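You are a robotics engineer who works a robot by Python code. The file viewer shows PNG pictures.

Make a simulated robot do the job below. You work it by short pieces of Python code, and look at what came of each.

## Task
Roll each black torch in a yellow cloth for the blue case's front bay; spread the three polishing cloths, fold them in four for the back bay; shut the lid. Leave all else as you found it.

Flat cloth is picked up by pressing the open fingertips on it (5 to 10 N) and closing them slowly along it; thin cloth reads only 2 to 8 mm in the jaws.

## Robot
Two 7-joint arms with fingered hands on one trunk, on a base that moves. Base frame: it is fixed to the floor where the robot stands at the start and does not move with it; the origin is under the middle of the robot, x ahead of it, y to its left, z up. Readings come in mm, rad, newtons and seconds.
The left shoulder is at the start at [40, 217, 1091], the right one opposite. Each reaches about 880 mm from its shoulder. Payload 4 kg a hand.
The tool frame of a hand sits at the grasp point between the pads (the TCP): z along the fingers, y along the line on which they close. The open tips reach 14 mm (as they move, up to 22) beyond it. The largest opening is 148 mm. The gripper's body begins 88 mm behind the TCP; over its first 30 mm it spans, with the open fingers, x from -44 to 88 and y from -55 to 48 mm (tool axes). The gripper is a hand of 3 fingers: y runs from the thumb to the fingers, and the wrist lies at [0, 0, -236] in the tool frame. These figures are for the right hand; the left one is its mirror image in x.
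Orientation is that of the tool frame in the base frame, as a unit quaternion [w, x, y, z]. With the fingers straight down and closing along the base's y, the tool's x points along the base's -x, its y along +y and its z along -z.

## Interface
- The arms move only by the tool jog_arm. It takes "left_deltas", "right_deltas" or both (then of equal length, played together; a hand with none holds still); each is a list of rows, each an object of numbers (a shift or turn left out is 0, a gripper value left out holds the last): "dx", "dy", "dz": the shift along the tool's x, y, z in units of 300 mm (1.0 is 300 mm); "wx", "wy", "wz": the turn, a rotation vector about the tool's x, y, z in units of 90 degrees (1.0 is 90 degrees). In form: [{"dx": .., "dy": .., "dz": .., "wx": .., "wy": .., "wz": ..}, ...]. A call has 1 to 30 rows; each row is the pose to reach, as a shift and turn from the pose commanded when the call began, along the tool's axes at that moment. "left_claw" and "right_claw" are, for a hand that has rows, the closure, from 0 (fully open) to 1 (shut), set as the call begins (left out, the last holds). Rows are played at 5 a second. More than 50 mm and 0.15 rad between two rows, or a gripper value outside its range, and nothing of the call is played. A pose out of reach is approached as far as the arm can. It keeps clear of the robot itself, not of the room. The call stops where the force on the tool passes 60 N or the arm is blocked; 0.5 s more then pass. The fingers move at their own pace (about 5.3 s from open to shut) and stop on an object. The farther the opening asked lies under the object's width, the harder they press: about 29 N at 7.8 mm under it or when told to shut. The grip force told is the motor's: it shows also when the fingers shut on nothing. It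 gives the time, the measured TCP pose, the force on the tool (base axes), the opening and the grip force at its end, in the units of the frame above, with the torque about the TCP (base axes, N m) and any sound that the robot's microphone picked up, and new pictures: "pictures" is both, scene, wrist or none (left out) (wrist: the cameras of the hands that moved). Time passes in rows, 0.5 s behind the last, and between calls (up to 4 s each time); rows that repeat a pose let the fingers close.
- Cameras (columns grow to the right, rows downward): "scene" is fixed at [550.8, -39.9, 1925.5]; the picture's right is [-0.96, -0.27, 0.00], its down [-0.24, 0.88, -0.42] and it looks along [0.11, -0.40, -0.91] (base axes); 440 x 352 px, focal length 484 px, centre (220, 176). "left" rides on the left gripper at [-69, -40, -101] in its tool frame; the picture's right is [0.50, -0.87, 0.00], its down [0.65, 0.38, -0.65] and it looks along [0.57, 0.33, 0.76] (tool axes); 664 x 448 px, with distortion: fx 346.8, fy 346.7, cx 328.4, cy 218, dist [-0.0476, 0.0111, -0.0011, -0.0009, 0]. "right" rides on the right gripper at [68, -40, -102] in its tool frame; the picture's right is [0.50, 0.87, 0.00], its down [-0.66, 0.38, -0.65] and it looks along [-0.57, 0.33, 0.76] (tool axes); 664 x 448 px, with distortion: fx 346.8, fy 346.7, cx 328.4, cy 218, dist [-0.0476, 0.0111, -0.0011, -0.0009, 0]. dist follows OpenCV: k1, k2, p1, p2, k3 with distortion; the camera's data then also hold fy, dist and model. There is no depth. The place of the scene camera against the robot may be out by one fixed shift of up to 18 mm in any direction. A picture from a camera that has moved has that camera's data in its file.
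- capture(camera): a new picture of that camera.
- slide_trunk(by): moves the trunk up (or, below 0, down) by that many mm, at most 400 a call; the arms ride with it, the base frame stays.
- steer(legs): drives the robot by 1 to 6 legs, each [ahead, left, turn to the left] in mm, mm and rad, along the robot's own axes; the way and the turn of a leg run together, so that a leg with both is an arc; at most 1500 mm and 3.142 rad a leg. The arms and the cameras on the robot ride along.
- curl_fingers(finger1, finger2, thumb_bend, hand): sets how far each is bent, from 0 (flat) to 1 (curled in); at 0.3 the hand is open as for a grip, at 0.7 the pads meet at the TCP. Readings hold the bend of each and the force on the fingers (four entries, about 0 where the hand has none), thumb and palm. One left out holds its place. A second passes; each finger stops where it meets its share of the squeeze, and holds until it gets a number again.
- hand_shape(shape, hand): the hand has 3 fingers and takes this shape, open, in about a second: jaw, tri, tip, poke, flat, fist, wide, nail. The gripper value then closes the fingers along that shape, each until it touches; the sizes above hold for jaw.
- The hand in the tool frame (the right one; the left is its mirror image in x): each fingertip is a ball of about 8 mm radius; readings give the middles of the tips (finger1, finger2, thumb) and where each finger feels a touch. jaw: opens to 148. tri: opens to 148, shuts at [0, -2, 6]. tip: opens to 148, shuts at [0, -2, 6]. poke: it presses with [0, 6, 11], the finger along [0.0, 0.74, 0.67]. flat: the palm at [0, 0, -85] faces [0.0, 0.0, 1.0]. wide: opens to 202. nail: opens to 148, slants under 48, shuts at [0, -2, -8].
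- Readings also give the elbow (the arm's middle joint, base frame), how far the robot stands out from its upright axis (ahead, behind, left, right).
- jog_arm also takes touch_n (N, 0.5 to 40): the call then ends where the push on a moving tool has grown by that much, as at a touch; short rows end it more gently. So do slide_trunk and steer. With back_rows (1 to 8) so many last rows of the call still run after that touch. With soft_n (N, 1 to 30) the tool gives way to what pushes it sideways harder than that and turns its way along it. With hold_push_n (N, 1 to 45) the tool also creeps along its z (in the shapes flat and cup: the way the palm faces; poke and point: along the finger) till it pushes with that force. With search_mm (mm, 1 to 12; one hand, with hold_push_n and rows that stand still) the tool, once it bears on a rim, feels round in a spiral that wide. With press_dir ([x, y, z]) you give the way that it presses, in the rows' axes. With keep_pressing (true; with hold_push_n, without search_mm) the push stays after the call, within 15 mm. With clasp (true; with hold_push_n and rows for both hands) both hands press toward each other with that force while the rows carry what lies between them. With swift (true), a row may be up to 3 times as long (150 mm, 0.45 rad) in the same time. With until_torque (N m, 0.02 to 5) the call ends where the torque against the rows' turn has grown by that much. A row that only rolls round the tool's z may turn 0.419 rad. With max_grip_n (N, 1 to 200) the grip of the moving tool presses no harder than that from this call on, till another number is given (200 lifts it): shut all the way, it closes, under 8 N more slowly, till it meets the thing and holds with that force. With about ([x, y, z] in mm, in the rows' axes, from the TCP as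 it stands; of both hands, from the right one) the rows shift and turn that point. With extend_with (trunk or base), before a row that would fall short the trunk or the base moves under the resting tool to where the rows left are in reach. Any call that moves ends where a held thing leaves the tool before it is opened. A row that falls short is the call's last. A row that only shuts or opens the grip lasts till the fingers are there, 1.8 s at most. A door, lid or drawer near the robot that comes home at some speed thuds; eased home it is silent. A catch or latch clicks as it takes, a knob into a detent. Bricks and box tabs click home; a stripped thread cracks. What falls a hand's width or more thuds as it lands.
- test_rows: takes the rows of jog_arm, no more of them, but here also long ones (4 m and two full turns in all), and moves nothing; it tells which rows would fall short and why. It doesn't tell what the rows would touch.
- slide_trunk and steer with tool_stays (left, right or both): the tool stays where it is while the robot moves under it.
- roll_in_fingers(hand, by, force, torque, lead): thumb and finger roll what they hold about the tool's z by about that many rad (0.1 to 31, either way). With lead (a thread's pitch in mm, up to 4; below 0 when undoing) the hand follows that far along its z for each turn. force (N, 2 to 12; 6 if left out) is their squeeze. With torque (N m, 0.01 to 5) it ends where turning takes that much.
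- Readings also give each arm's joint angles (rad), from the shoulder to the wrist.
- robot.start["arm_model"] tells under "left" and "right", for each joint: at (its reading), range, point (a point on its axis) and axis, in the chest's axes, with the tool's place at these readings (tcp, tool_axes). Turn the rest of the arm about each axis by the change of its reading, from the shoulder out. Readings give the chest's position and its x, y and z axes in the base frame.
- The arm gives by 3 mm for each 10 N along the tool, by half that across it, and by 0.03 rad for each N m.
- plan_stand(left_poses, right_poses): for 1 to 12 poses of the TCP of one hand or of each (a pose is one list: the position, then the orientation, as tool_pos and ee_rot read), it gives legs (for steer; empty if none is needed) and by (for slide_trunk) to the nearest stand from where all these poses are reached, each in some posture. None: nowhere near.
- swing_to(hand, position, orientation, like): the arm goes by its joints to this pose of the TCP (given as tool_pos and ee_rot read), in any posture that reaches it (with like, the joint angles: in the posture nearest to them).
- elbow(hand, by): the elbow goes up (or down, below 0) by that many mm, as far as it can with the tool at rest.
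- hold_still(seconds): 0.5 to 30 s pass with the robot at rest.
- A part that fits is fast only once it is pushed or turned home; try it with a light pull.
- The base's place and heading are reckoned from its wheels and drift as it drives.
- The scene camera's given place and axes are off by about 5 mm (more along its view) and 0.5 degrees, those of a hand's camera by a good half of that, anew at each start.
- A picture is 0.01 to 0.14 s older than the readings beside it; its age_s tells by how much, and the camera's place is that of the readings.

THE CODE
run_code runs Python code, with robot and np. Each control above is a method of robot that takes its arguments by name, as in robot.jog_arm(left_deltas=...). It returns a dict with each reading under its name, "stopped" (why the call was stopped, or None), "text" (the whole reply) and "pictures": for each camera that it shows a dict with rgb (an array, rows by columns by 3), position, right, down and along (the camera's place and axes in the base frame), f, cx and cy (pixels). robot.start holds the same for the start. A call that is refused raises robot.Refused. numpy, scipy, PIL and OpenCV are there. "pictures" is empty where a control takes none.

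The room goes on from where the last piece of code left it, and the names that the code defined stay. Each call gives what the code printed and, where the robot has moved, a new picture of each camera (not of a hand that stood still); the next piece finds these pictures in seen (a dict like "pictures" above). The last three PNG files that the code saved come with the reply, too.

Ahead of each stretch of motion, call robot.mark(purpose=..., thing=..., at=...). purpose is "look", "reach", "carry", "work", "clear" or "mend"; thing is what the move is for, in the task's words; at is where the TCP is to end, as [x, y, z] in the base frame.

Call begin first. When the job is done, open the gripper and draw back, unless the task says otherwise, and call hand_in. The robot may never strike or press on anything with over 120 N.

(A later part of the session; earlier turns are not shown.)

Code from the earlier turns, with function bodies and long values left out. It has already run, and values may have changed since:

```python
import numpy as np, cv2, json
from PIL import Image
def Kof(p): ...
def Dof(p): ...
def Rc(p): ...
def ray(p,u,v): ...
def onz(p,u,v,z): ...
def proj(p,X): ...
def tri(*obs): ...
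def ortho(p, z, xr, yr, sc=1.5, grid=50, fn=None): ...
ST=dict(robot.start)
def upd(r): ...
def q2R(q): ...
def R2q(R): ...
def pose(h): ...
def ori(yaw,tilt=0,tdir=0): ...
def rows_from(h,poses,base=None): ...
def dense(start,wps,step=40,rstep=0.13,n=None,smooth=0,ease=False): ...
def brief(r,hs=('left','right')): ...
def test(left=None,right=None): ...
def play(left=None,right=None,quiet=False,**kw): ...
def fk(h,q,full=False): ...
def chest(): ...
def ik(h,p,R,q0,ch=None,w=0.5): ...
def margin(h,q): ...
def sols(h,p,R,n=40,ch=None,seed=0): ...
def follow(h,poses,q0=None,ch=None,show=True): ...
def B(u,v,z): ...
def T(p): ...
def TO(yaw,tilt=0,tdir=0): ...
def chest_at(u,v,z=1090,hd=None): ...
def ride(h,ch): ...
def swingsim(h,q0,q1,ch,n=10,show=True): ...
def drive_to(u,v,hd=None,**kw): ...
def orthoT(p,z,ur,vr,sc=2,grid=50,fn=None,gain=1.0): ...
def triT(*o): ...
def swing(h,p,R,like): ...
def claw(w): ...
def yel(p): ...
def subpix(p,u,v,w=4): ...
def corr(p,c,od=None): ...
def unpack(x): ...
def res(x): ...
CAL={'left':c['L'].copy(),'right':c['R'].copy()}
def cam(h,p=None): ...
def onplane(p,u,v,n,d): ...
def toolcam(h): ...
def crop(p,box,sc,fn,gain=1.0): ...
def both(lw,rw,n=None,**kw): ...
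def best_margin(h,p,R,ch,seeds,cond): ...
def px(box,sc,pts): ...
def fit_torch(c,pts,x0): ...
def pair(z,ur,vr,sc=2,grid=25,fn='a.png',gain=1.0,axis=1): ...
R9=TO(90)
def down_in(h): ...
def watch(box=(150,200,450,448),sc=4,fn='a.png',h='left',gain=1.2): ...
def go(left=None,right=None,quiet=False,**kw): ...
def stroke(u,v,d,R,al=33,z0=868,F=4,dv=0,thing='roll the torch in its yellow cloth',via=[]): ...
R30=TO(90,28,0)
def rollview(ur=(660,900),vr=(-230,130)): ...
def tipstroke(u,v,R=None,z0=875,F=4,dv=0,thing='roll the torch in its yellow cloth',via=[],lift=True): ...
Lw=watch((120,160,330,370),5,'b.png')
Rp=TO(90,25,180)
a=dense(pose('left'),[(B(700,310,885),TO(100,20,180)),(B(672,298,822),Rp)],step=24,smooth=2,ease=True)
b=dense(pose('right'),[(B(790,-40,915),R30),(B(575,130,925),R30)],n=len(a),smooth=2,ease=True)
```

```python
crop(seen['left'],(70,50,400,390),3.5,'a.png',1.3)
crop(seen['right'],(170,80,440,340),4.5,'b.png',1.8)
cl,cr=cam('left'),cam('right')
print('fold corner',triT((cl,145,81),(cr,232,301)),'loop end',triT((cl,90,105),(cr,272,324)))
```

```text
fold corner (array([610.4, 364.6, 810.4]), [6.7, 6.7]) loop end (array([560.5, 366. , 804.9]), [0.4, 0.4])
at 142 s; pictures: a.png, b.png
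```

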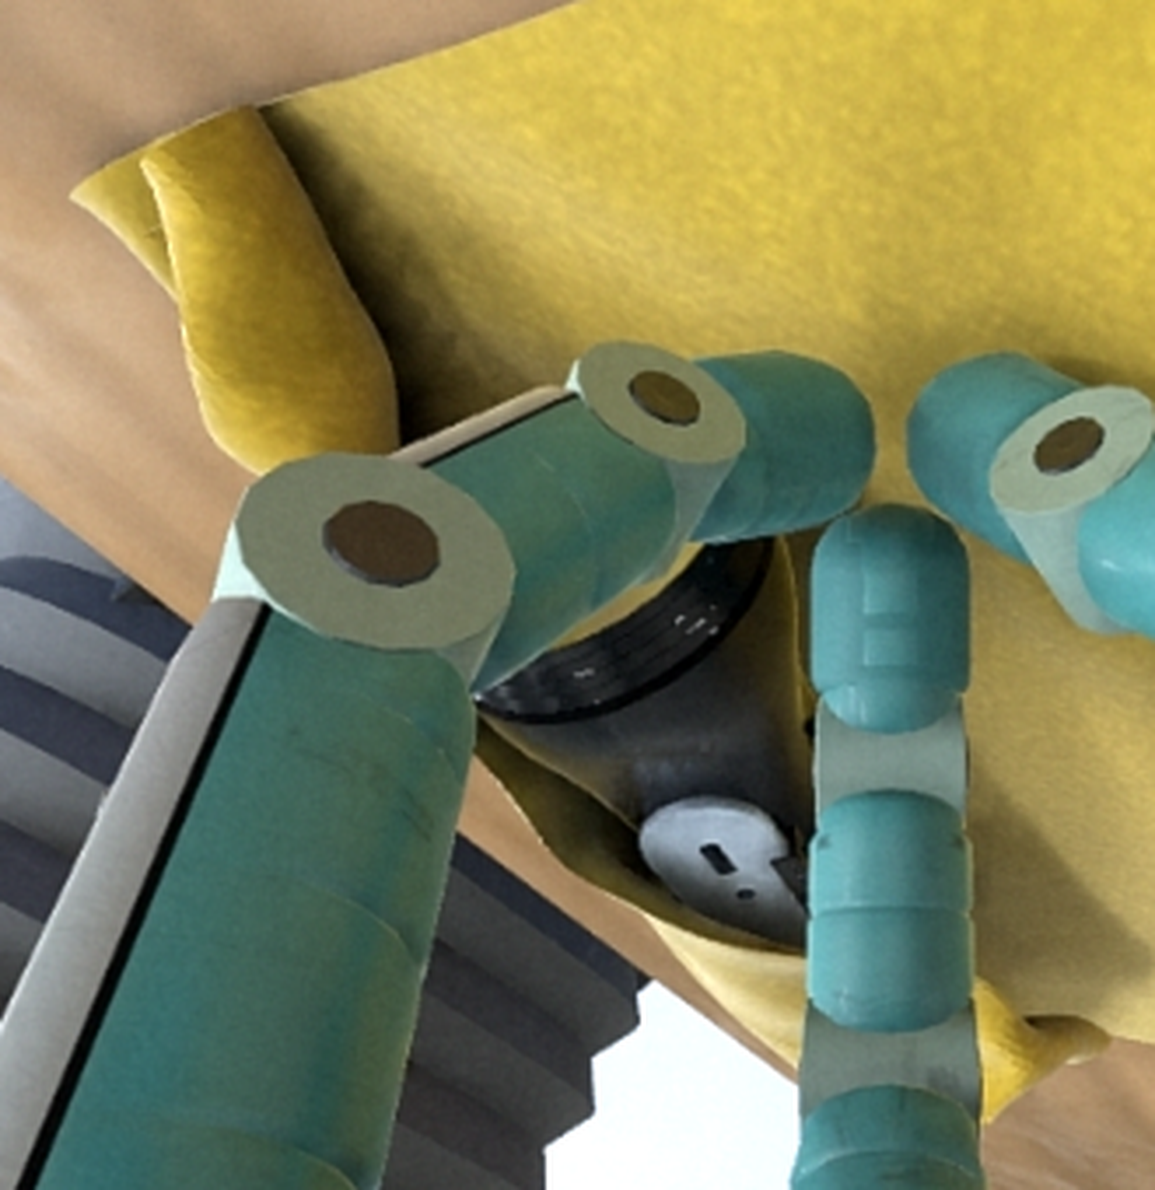

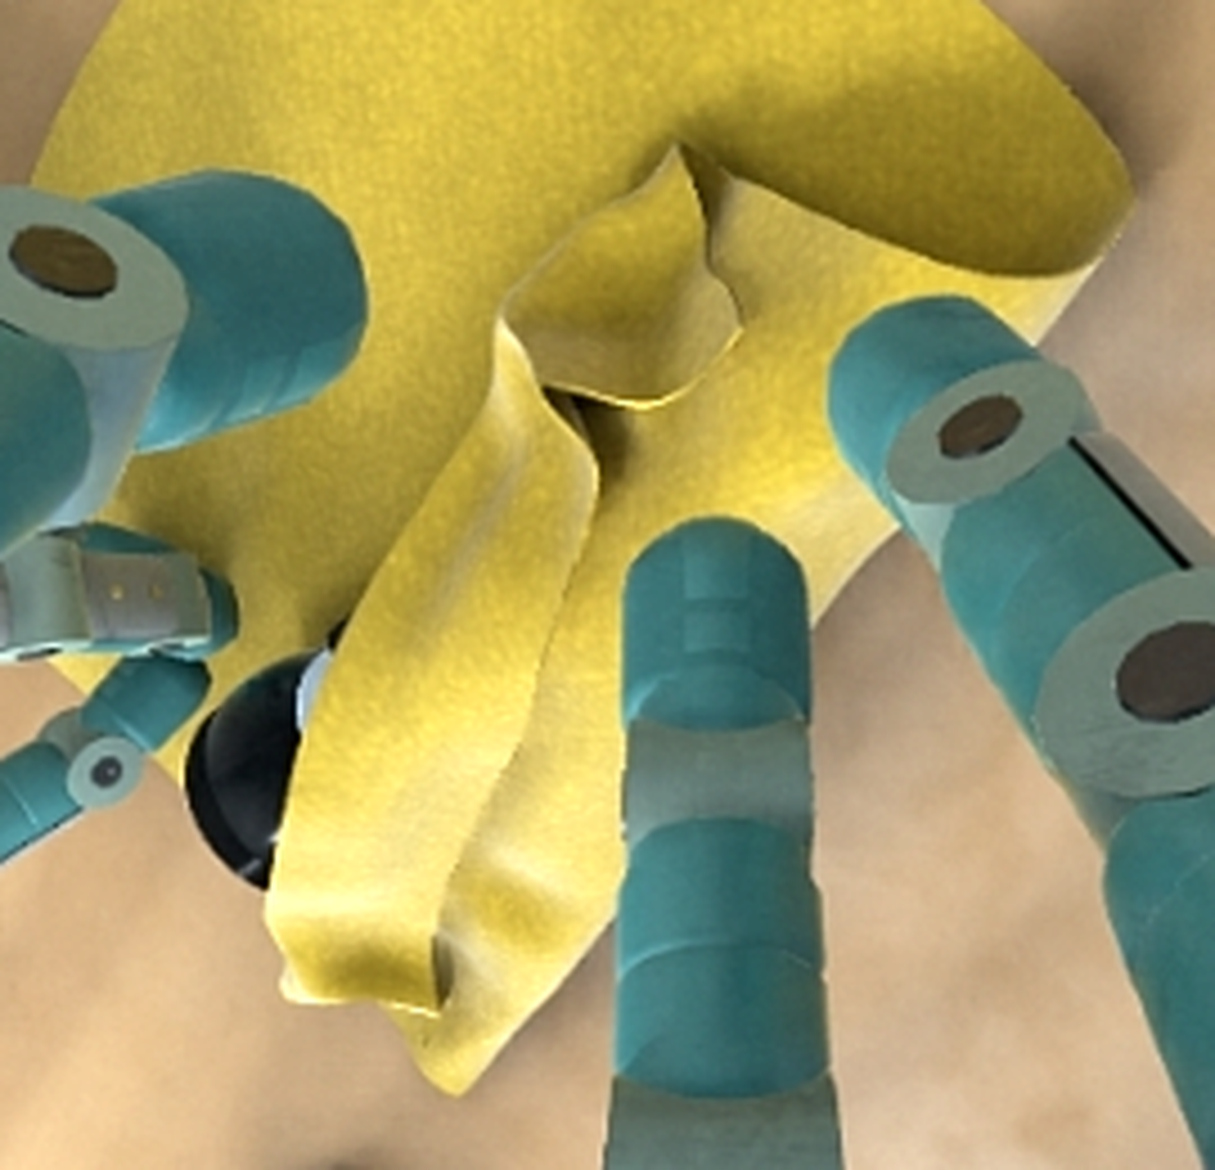

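```python
a=dense(pose('left'),[(B(628,294,821),Rp)],n=8)
robot.mark(purpose='mend',thing='head of the second torch',at=a[-1][0].tolist())
r=go(a)
Rw=watch((150,60,440,340),4,'b.png','right',1.8)
```

```text
t 144.3 stopped None
left pos [600.3 346.  821. ] z [-0.42, -0.04, -0.91] y [-0.9, -0.08, 0.42] F [-1.3, 1.0, -0.2] w 5.7 gf 0.0 ff [0.1, 0.0, 0.0, 0.0, 0.0, 0.1] q [1.658, 0.407, -1.916, 1.339, -1.7, 1.909, 0.234] elb [488.0, 527.0, 1111.0]
  > left joints allow a turn about the tool's z of: [3.142, -2.793]
at 144 s; pictures: scene, left, b.png
```

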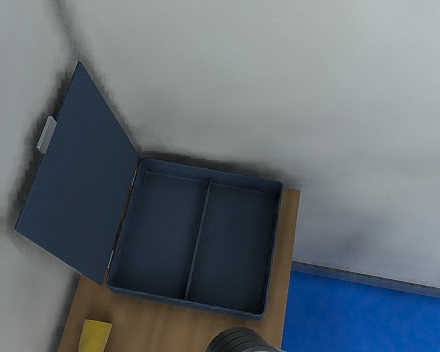

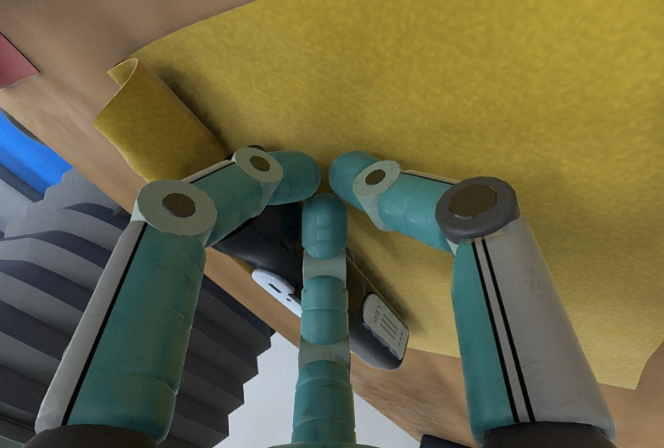

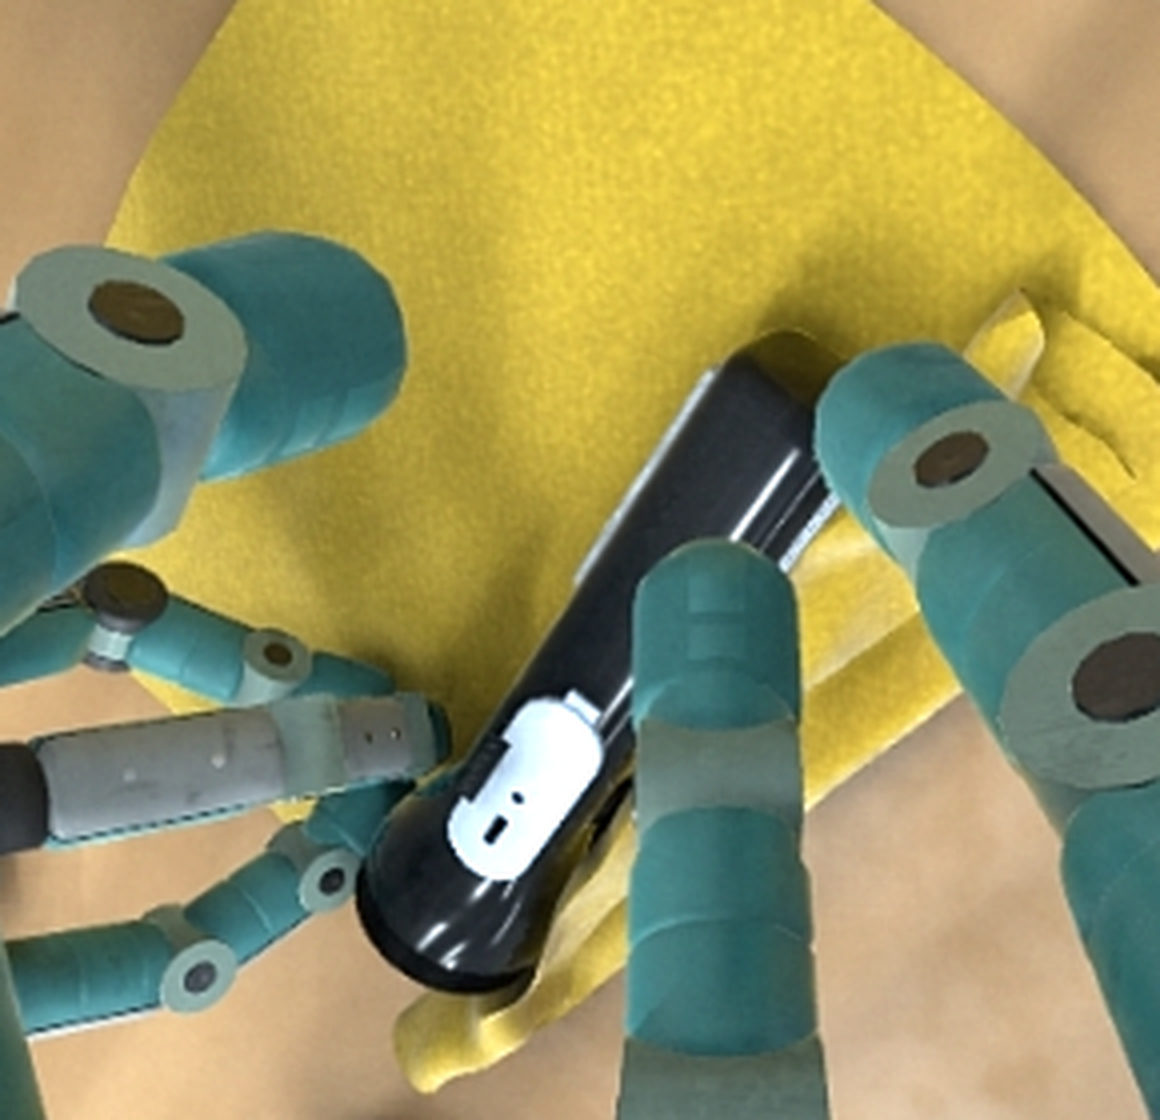

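```python
a=dense(pose('left'),[(B(648,298,840),Rp),(B(640,320,890),TO(90,15,180)),(B(560,345,905),TO(90))],step=22,smooth=2)
r=test(a)
robot.mark(purpose='mend',thing='flap of the second yellow cloth',at=a[-1][0].tolist())
r=go(a,left_claw=claw(50))
def caps():
    return {h:corr(robot.capture(camera=h)['pictures'][h],CAL[h]) for h in('left','right')}
C=caps()
def pairC(C,z,ur,vr,sc=2,grid=25,fn='a.png',axis=1,g=(1.2,1.6)):
    Image.fromarray(np.concatenate([orthoT(C[h],z,ur,vr,sc,grid,None,gg) for h,gg in zip(('left','right'),g)],axis)).save(fn)
pairC(C,812,(480,680),(80,400),4,25,axis=0)
crop(C['right'],(170,60,480,350),4,'b.png',1.8)
```

```text
every row is in reach
left fingertips at the last pose, as now bent (base frame): [[524.0, 400.0, 899.0], [524.0, 381.0, 899.0], [540.0, 392.0, 899.0]]
t 146.7 stopped None
left pos [528.9 392.3 905.2] z [-0.0, -0.0, -1.0] y [-1.0, -0.08, 0.0] F [-0.2, -0.3, -0.1] w 48.9 gf 0.1 ff [0.1, 0.0, 0.1, 0.0, 0.1, 0.0] q [1.883, 0.785, -1.799, 2.119, -1.927, 1.751, 0.752] elb [400.0, 639.0, 1171.0]
  > left joints allow a turn about the tool's z of: [3.84, -2.967]
at 147 s; pictures: scene, left, a.png, b.png
```

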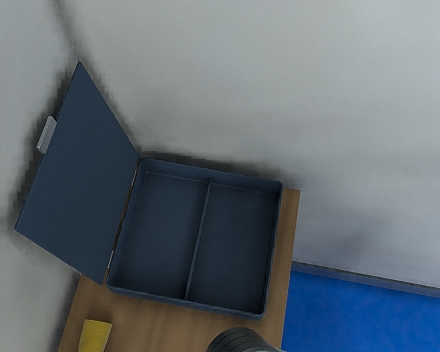

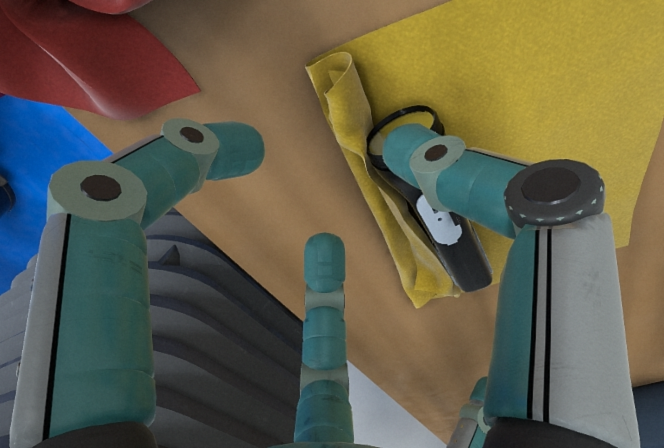

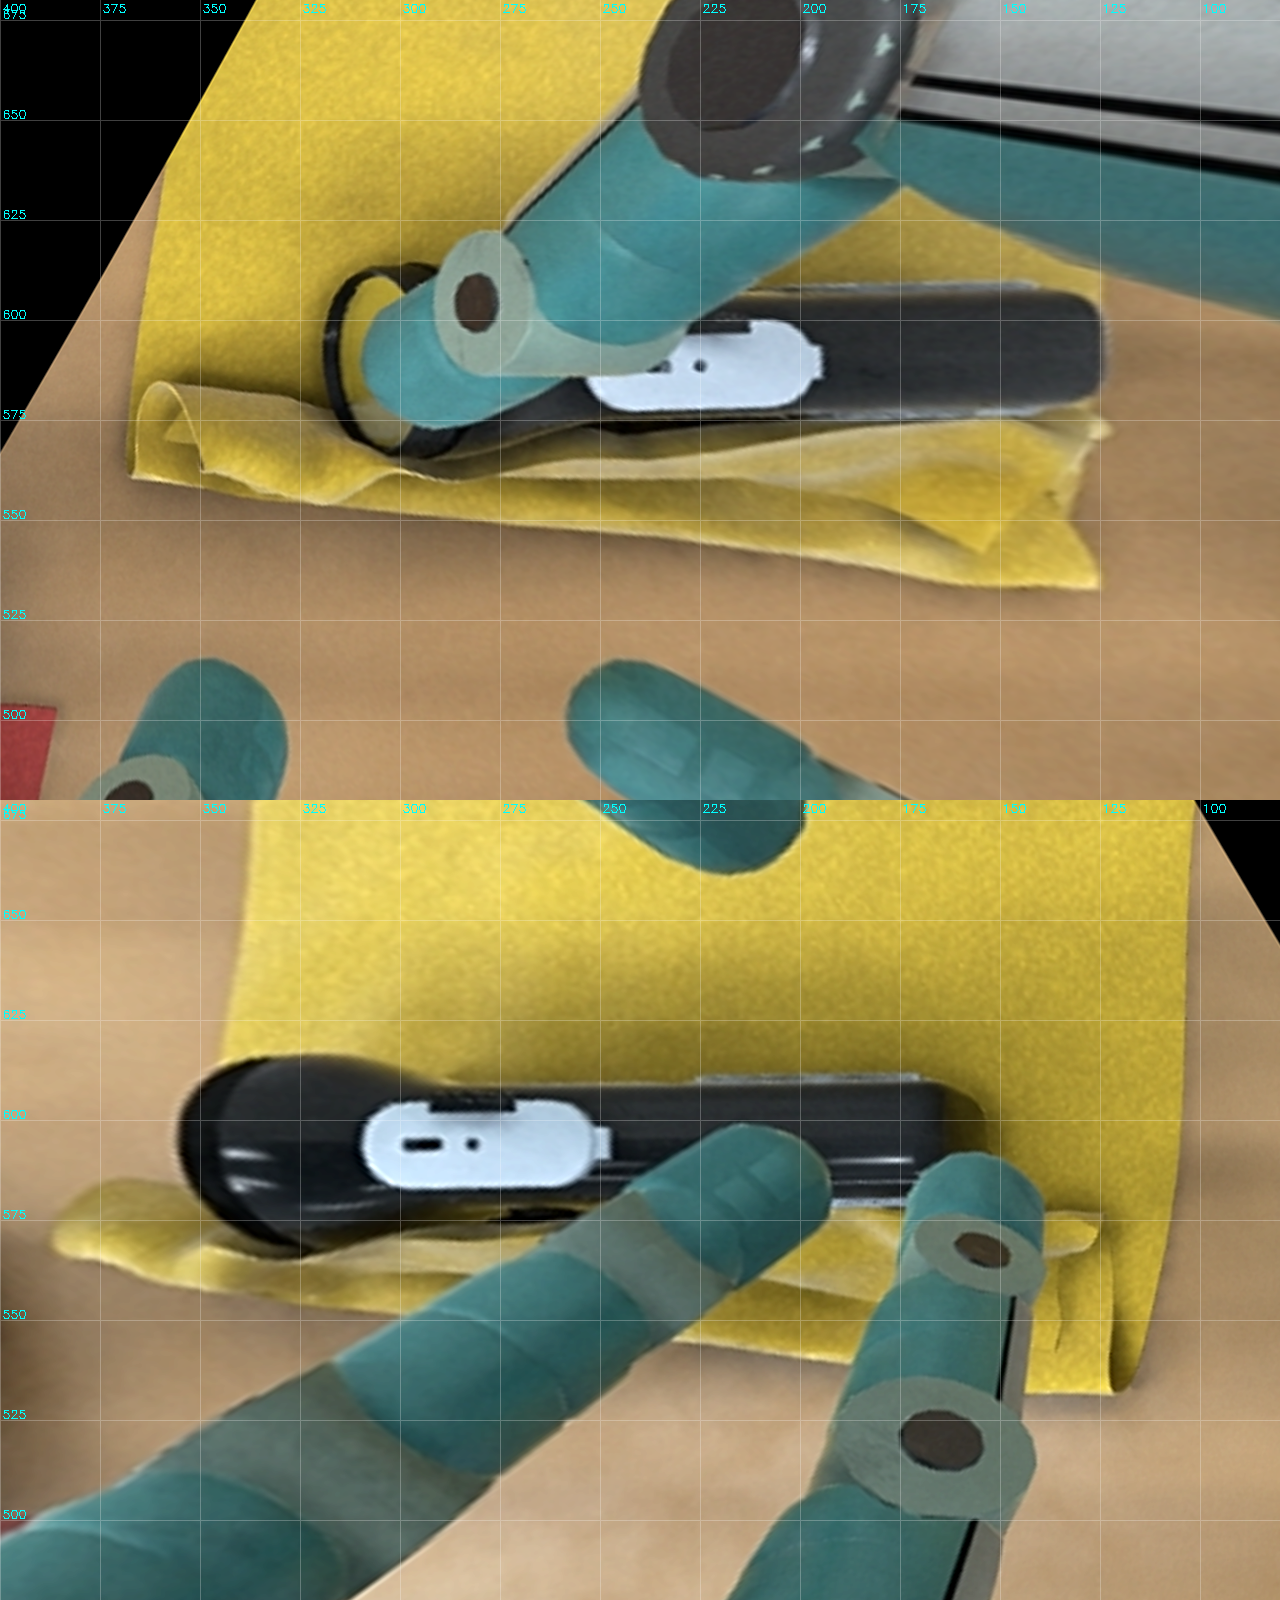

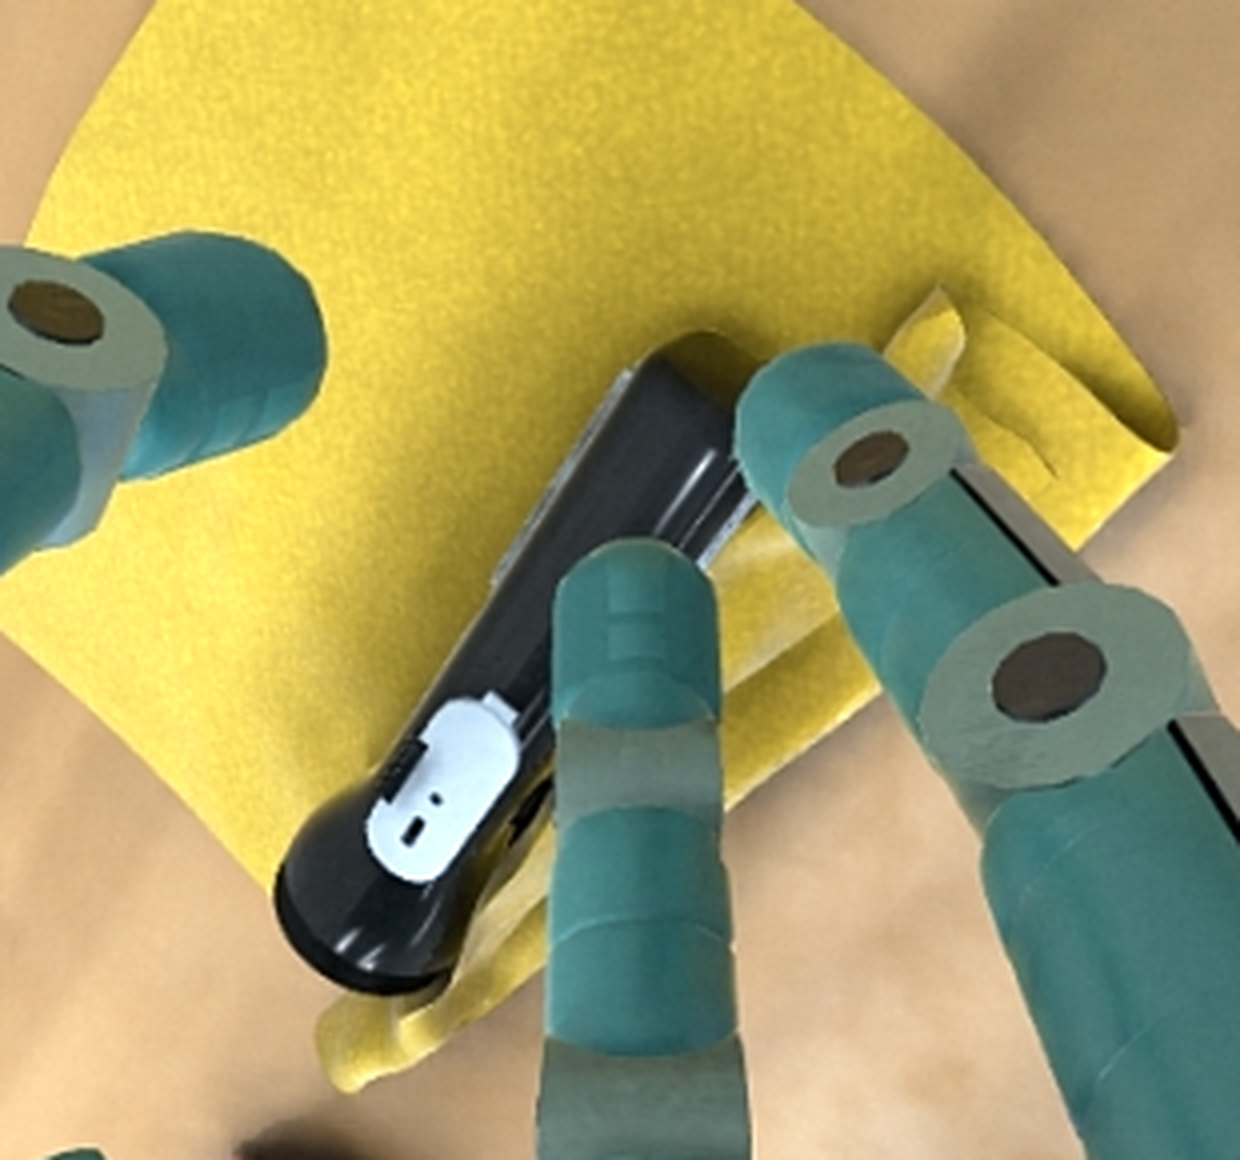

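```python
def zoom(p,box,sc,gain=1.0,step=10):
    im=Image.fromarray(np.clip(p['rgb']*float(gain),0,255).astype(np.uint8)).crop(box);im=np.array(im.resize((int(im.width*sc),int(im.height*sc)),Image.BICUBIC))
    for x in range(int(np.ceil(box[0]/step))*step,box[2],step):
        X=int((x-box[0]+.5)*sc);cv2.line(im,(X,0),(X,7),(0,255,255),1);cv2.putText(im,str(x),(X-11,19),0,.38,(0,255,255),1)
    for y in range(int(np.ceil(box[1]/step))*step,box[3],step):
        Y=int((y-box[1]+.5)*sc);cv2.line(im,(0,Y),(7,Y),(0,255,255),1);cv2.putText(im,str(y),(9,Y+4),0,.38,(0,255,255),1)
    return im
def tile(ims,fn,axis=1):
    if axis==1:
        H=max(i.shape[0] for i in ims);ims=[np.pad(i,((0,H-i.shape[0]),(0,4),(0,0))) for i in ims]
    else:
        W=max(i.shape[1] for i in ims);ims=[np.pad(i,((0,4),(0,W-i.shape[1]),(0,0))) for i in ims]
    Image.fromarray(np.concatenate(ims,axis)).save(fn)
tile([zoom(C['left'],(295,40,395,170),7,1.3),zoom(C['right'],(235,250,335,345),7,2.)],'a.png')
tile([zoom(C['left'],(380,210,480,320),7,1.5),zoom(C['right'],(370,110,480,210),7,2.)],'b.png')
```

```text
at 147 s; pictures: a.png, b.png
```

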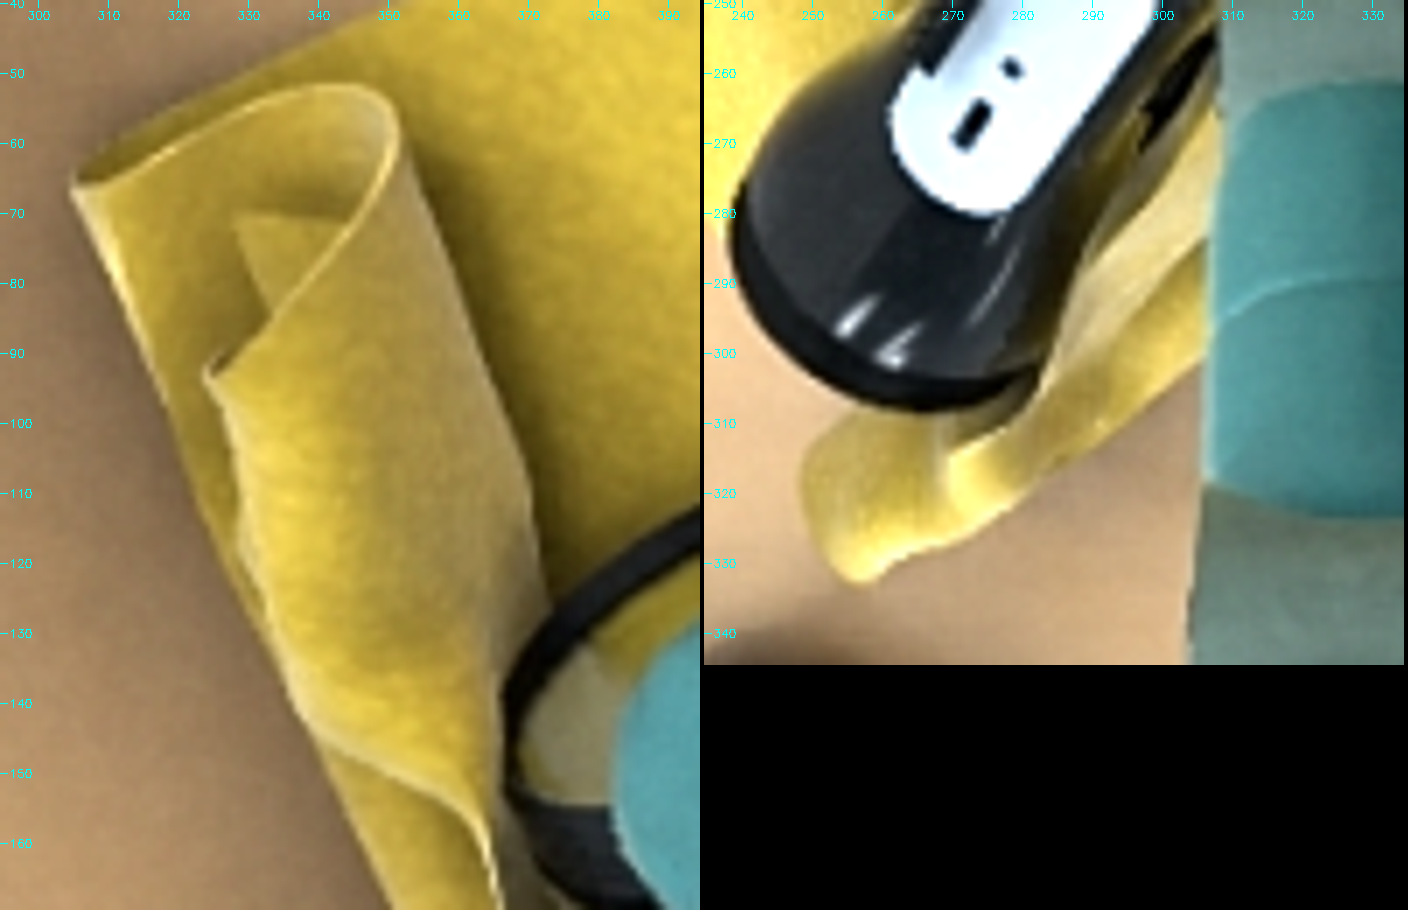

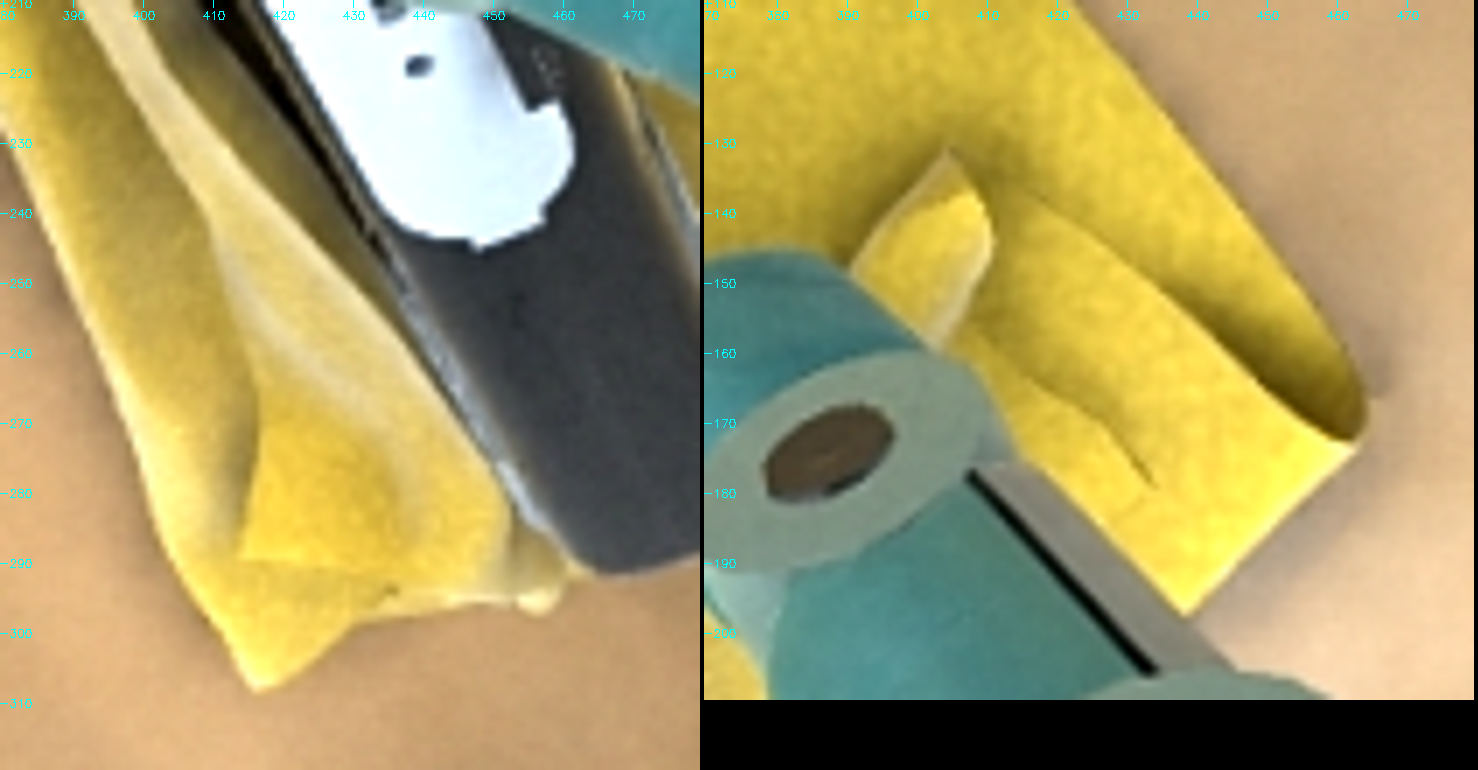

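```python
cl,cr=C['left'],C['right']
print('curl corner',triT((cl,324,93),(cr,257,332)))
print('curl front',triT((cl,351,59),(cr,248,317)))
print('curl inner',triT((cl,339,143),(cr,271,318)))
print('right peak',triT((cl,457,296),(cr,409,139)))
print('right hem corner',triT((cl,414,289),(cr,434,179)))
print('right back fold',triT((cl,416,308),(cr,462,172)))
print('plate dot',triT((cl,439,219),(cr,278.5,259.5)))
```

```text
curl corner (array([566.6, 355.9, 831.5]), [0.5, 0.5])
curl front (array([584.3, 361. , 821.6]), [0.6, 0.6])
curl inner (array([562.3, 327. , 831.3]), [3.3, 3.3])
right peak (array([572.1, 125.8, 813.1]), [1.0, 1.0])
right hem corner (array([539.9, 140.1, 800.9]), [1.2, 1.2])
right back fold (array([532.1, 121.9, 809.5]), [0.1, 0.1])
plate dot (array([590.1, 253.3, 841. ]), [0.1, 0.1])
at 147 s; pictures: none, as the robot has not moved
```

```python
robot.mark(purpose='mend',thing='flap of the second yellow cloth',at=B(566,340,829).tolist())
r=upd(robot.hand_shape(shape='jaw',hand='right'))
a=[pose('left')]*8+dense(pose('left'),[(B(566,340,829),R9)],n=10,ease=True)
b=dense(pose('right'),[(B(560,135,885),R9)],n=11,ease=True);b+=dense(b[-1],[(B(560,135,826),R9)],n=7,ease=True)
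r=test(a,b)
if r['text'].startswith('every'): r=go(a,b,left_claw=claw(44),right_claw=claw(44))
```

```text
every row is in reach
left fingertips at the last pose, as now bent (base frame): [[517.0, 414.0, 823.0], [522.0, 357.0, 823.0], [569.0, 389.0, 823.0]]
right fingertips at the last pose, as now bent (base frame): [[512.0, 110.0, 819.0], [501.0, 248.0, 819.0], [627.0, 188.0, 820.0]]
t 152.4 stopped None
left pos [535.8 385.9 828.7] z [-0.0, -0.0, -1.0] y [-1.0, -0.08, 0.0] F [-0.5, 0.6, 0.3] w 43.7 gf 0.0 ff [0.0, 0.0, 0.1, 0.0, 0.1, 0.1] q [1.714, 0.757, -1.847, 2.105, -2.063, 1.632, 0.84] elb [416.0, 633.0, 1124.0]
right pos [546.3 182.  825.9] z [0.0, -0.0, -1.0] y [-1.0, -0.08, -0.0] F [0.4, -1.1, 0.1] w 44.2 gf 0.2 ff [0.1, 0.0, 0.0, 0.1, 0.0, 0.1] q [1.799, 0.237, -1.946, 1.929, 2.077, -1.419, -1.105] elb [548.0, -80.0, 1163.0]
  > left joints allow a turn about the tool's z of: [4.014, -2.793]
  > right joints allow a turn about the tool's z of: [4.712, -2.618]
at 152 s; pictures: scene, right, left
```

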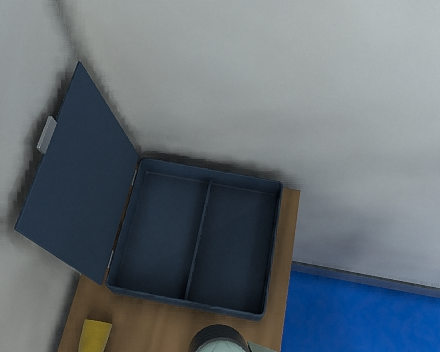

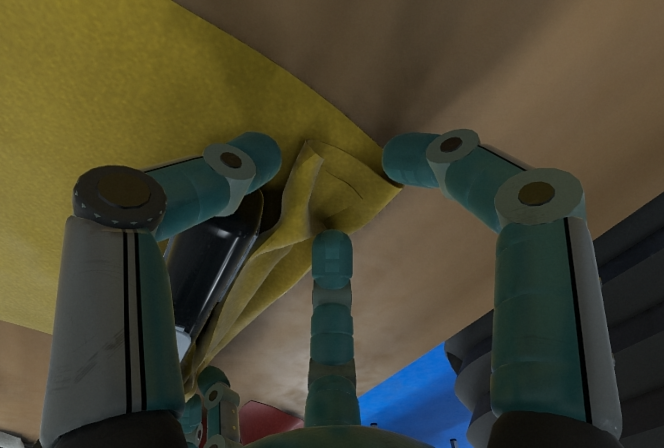

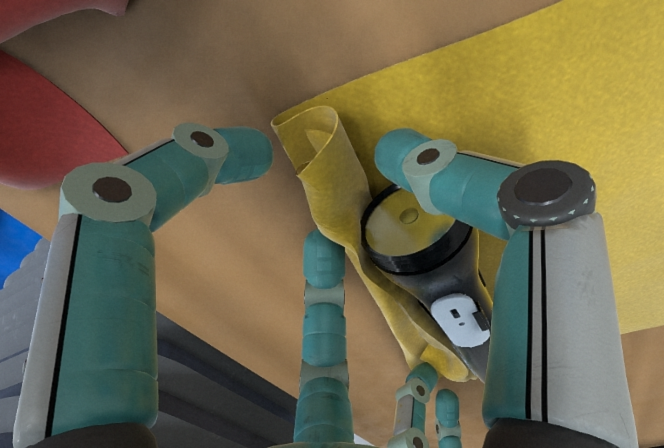

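```python
b=dense(pose('right'),[(B(560,137,818),R9)],n=2);a=dense(pose('left'),[(B(567,341,828),R9)],n=2)
r=go(a+[a[-1]]*8,b+[b[-1]]*8,left_claw=1.0,right_claw=1.0)
print(ST['left_fingertips'],ST['right_fingertips'])
```

```text
t 155.3 stopped None
left pos [536.4 388.3 828.6] z [-0.0, -0.0, -1.0] y [-1.0, -0.08, 0.0] F [0.2, 0.6, -0.2] w 0.0 gf 29.1 ff [0.0, 0.0, 0.1, 0.0, 0.0, 0.0] q [1.716, 0.763, -1.848, 2.101, -2.061, 1.632, 0.833] elb [415.0, 634.0, 1124.0]
right pos [546.1 184.  818.2] z [0.0, -0.0, -1.0] y [-1.0, -0.08, -0.0] F [0.6, -0.5, 1.0] w 0.0 gf 29.0 ff [0.1, 0.1, 0.0, 0.1, 0.0, 0.1] q [1.794, 0.227, -1.963, 1.922, 2.059, -1.396, -1.11] elb [549.0, -76.0, 1160.0]
  > left joints allow a turn about the tool's z of: [4.014, -2.793]
  > right joints allow a turn about the tool's z of: [4.712, -2.618]
[[-5.7, 5.7, 8.0], [3.4, 4.3, 6.5], [0.2, -9.5, 6.5]] [[6.7, 6.0, 7.0], [-6.5, 8.7, 6.3], [-1.1, -4.4, 6.5]]
at 155 s; pictures: scene, right, left
```

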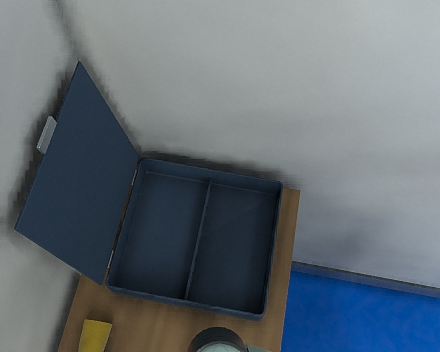

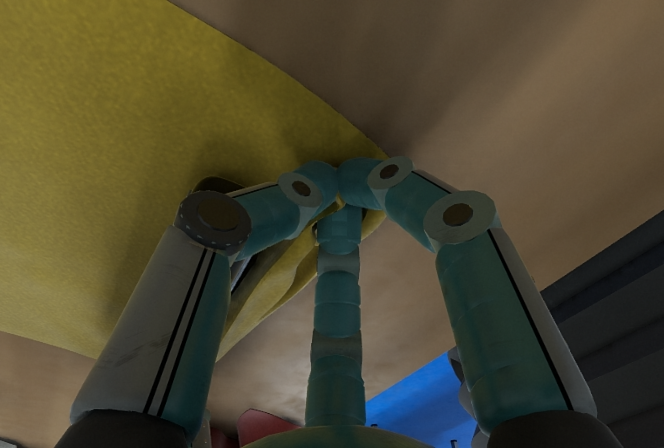

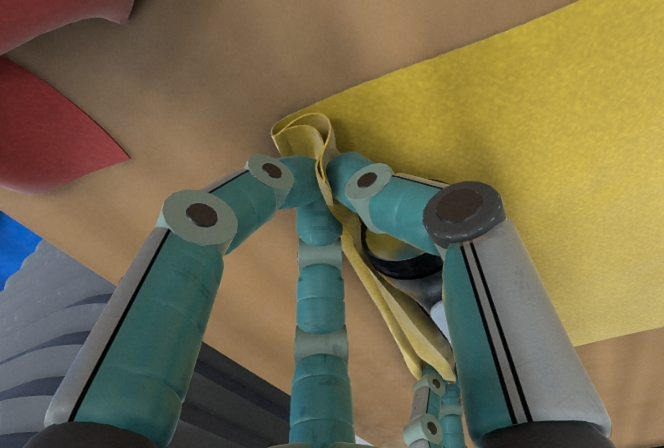

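```python
a,b=both([(B(552,338,845),R9),(B(535,335,860),R9)],[(B(545,140,840),R9),(B(525,142,858),R9)],n=6,smooth=1)
robot.mark(purpose='mend',thing='flap of the second yellow cloth',at=a[-1][0].tolist())
r=go(a,b)
```

```text
t 157.0 stopped None
left pos [504.6 379.2 859.4] z [0.01, 0.0, -1.0] y [-1.0, -0.09, -0.01] F [-0.4, 0.7, -0.5] w 0.0 gf 28.8 ff [0.1, 0.0, 0.1, 0.0, 0.0, 0.0] q [1.772, 0.782, -1.805, 2.234, -2.04, 1.691, 0.925] elb [408.0, 639.0, 1140.0]
right pos [511.5 185.3 858.1] z [-0.01, 0.0, -1.0] y [-1.0, -0.08, 0.01] F [0.1, -0.4, -0.2] w 0.0 gf 28.6 ff [0.1, 0.0, 0.0, 0.1, 0.1, 0.0] q [1.892, 0.225, -1.929, 2.035, 2.14, -1.395, -1.025] elb [540.0, -76.0, 1195.9]
  > left joints allow a turn about the tool's z of: [4.014, -2.793]
  > right joints allow a turn about the tool's z of: [4.887, -2.793]
at 157 s; pictures: scene, right, left
```

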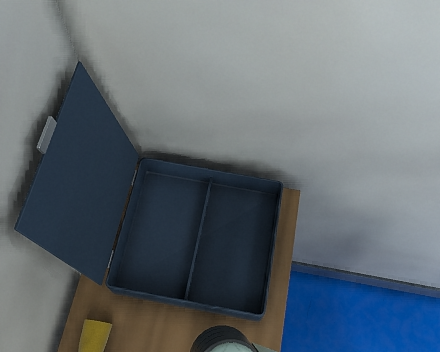

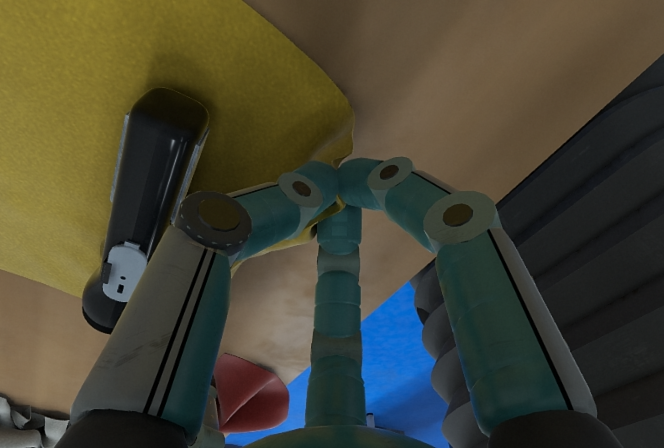

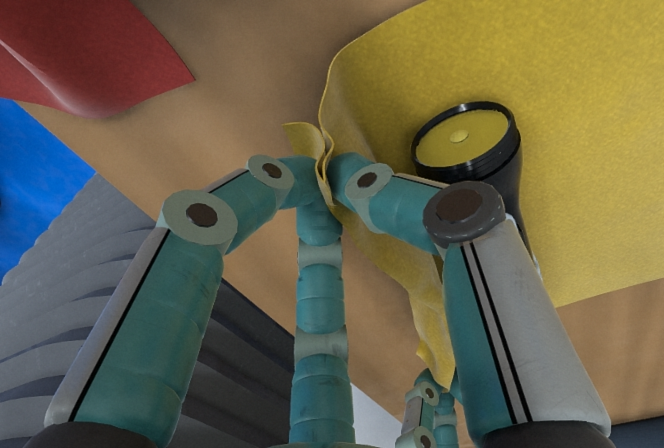

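```python
cl,cr=cam('left'),cam('right')
print('lens',T(onz(cl,459,137,823)),'plate dot',T(onz(cr,120,280,841)),'tail',T(onz(cr,163,100,820)),'far corner',T(onz(cr,0,270,801)))
lw=[(B(u,332,z+14),R9) for u,z in((550,858),(575,863),(598,855),(612,842))]
rw=[(B(u,146,z+14),R9) for u,z in((545,858),(572,862),(598,852),(614,838))]
a,b=both(lw,rw,n=12,smooth=1)
robot.mark(purpose='work',thing='fold the yellow cloth over the torch',at=a[-1][0].tolist())
r=go(a,b)
```

```text
lens [590.1 311.2 823. ] plate dot [590.  256.9 841. ] tail [596.9 154.6 820. ] far corner [676.6 352.7 801. ]
t 160.0 stopped None
left pos [581.3 383.  856.1] z [-0.01, 0.0, -1.0] y [-1.0, -0.08, 0.01] F [-0.2, 0.2, 0.3] w 0.0 gf 28.7 ff [0.0, 0.0, 0.0, 0.0, 0.1, 0.0] q [1.759, 0.691, -1.824, 1.92, -1.99, 1.682, 0.689] elb [431.0, 614.0, 1140.0]
right pos [599.2 197.7 851.9] z [0.01, -0.0, -1.0] y [-1.0, -0.09, -0.01] F [0.2, -0.6, -0.4] w 0.0 gf 29.2 ff [0.0, 0.1, 0.0, 0.0, 0.1, 0.0] q [1.815, 0.202, -1.908, 1.703, 2.204, -1.499, -1.283] elb [548.0, -67.0, 1169.0]
  > left joints allow a turn about the tool's z of: [3.665, -2.793]
  > right joints allow a turn about the tool's z of: [4.887, -2.443]
at 160 s; pictures: scene, right, left
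```

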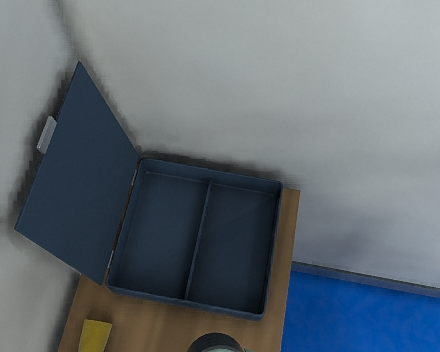

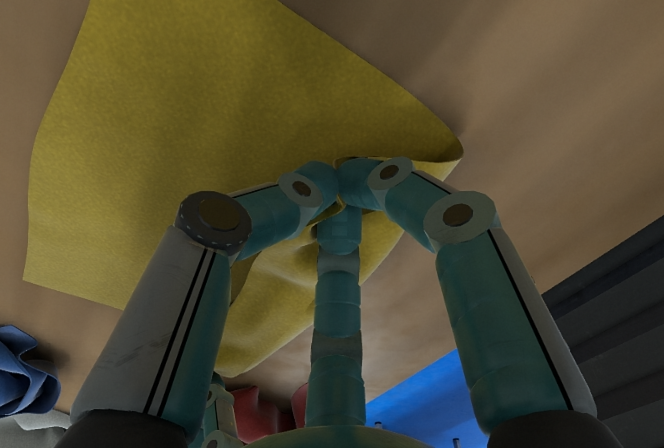

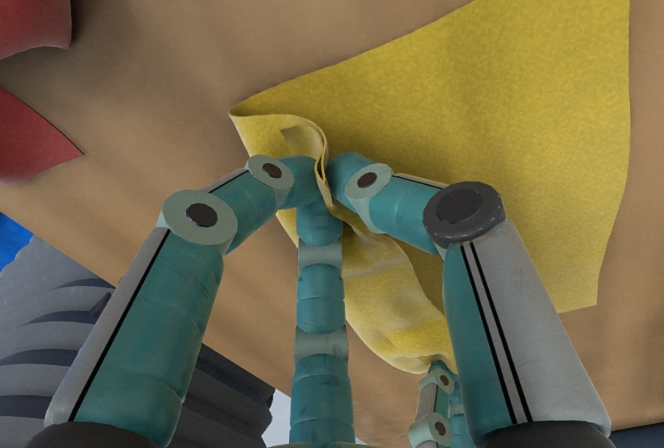

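```python
cl,cr=cam('left'),cam('right')
print('loops',T(onz(cl,229,113,810)),T(onz(cr,462,155,810)))
a,b=both([(B(622,334,845),R9),(B(627,336,834),R9)],[(B(623,144,842),R9),(B(627,143,832),R9)],n=4,smooth=1)
r=go(a,b)
```

```text
loops [581.7 365.  810. ] [556.7 116.6 810. ]
t 161.3 stopped None
left pos [596.1 387.6 834.8] z [-0.0, 0.0, -1.0] y [-1.0, -0.09, -0.0] F [0.4, 0.6, 2.6] w 0.0 gf 29.2 ff [0.0, 0.0, 0.0, 0.0, 0.0, 0.0] q [1.716, 0.679, -1.836, 1.862, -2.012, 1.644, 0.674] elb [435.0, 611.0, 1127.0]
right pos [613.1 195.9 832.1] z [-0.01, 0.0, -1.0] y [-1.0, -0.08, 0.01] F [0.7, 0.0, 0.6] w 0.0 gf 29.2 ff [0.1, 0.0, 0.0, 0.0, 0.1, 0.0] q [1.761, 0.204, -1.911, 1.642, 2.18, -1.494, -1.328] elb [551.0, -68.0, 1150.1]
  > left joints allow a turn about the tool's z of: [3.665, -2.793]
  > right joints allow a turn about the tool's z of: [4.887, -2.269]
at 161 s; pictures: scene, right, left
```

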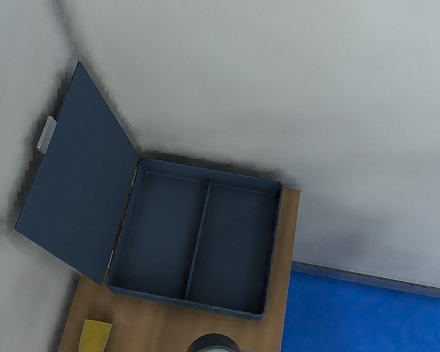

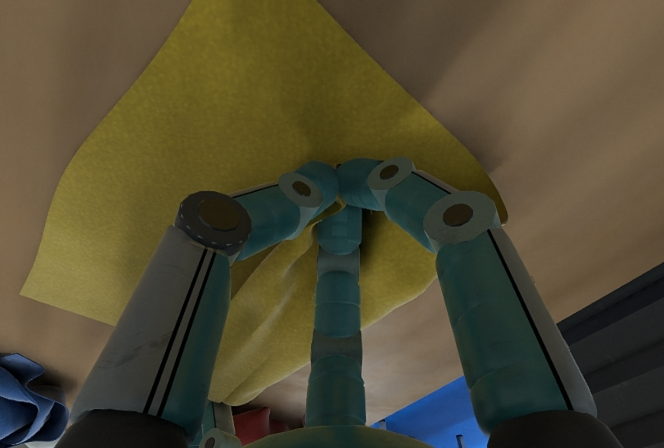

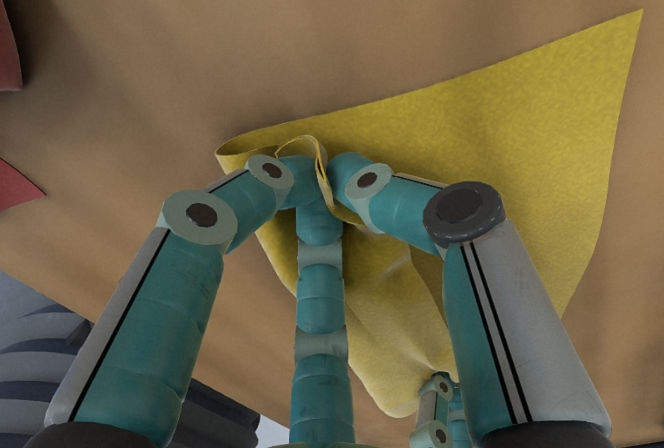

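```python
pl,_=pose('left');pr,_=pose('right')
a,b=both([(pl+B(10,0,0),R9)],[(pr+B(10,0,-2),R9)],n=4)
a+=dense(a[-1],[(pl+B(38,0,0),R9),(pl+B(50,10,45),R9)],n=6,smooth=1);a+=dense(a[-1],[(B(745,440,950),TO(122))],n=8,ease=True)
b+=dense(b[-1],[(pr+B(36,0,-2),R9),(pr+B(40,5,50),R9)],n=6,smooth=1);b+=dense(b[-1],[(B(608,232,885),R30)],n=8,ease=True)
r=test(a,b)
robot.mark(purpose='clear',thing='yellow cloth flap',at=a[-1][0].tolist())
r=go(a,b,left_claw=claw(44),right_claw=claw(44))
C=caps();pairC(C,820,(520,780),(80,400),2.4,25)
```

```text
every row is in reach
left fingertips at the last pose, as now bent (base frame): [[697.0, 503.0, 941.0], [703.0, 495.0, 942.0], [712.0, 507.0, 942.0]]
right fingertips at the last pose, as now bent (base frame): [[584.0, 276.0, 876.0], [581.0, 290.0, 875.0], [593.0, 284.0, 881.0]]
t 166.2 stopped None
left pos [705.5 501.7 949.3] z [0.0, -0.01, -1.0] y [-0.8, -0.6, 0.0] F [-0.1, 0.3, 0.3] w 44.7 gf 0.1 ff [0.1, 0.1, 0.0, 0.0, 0.1, 0.0] q [1.895, 0.625, -1.874, 1.197, -1.895, 1.89, 0.483] elb [436.0, 595.0, 1182.0]
right pos [585.8 282.9 884.6] z [0.47, 0.04, -0.88] y [-0.88, -0.07, -0.47] F [0.1, -0.8, -0.6] w 43.4 gf 0.0 ff [0.0, 0.1, 0.1, 0.0, 0.1, 0.1] q [1.988, -0.07, -1.981, 1.908, 1.763, -1.44, -0.695] elb [521.0, 29.0, 1227.0]
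  > left joints allow a turn about the tool's z of: [3.491, -2.618]
  > right joints allow a turn about the tool's z of: [3.84, -2.269]
at 166 s; pictures: scene, right, left, a.png
```

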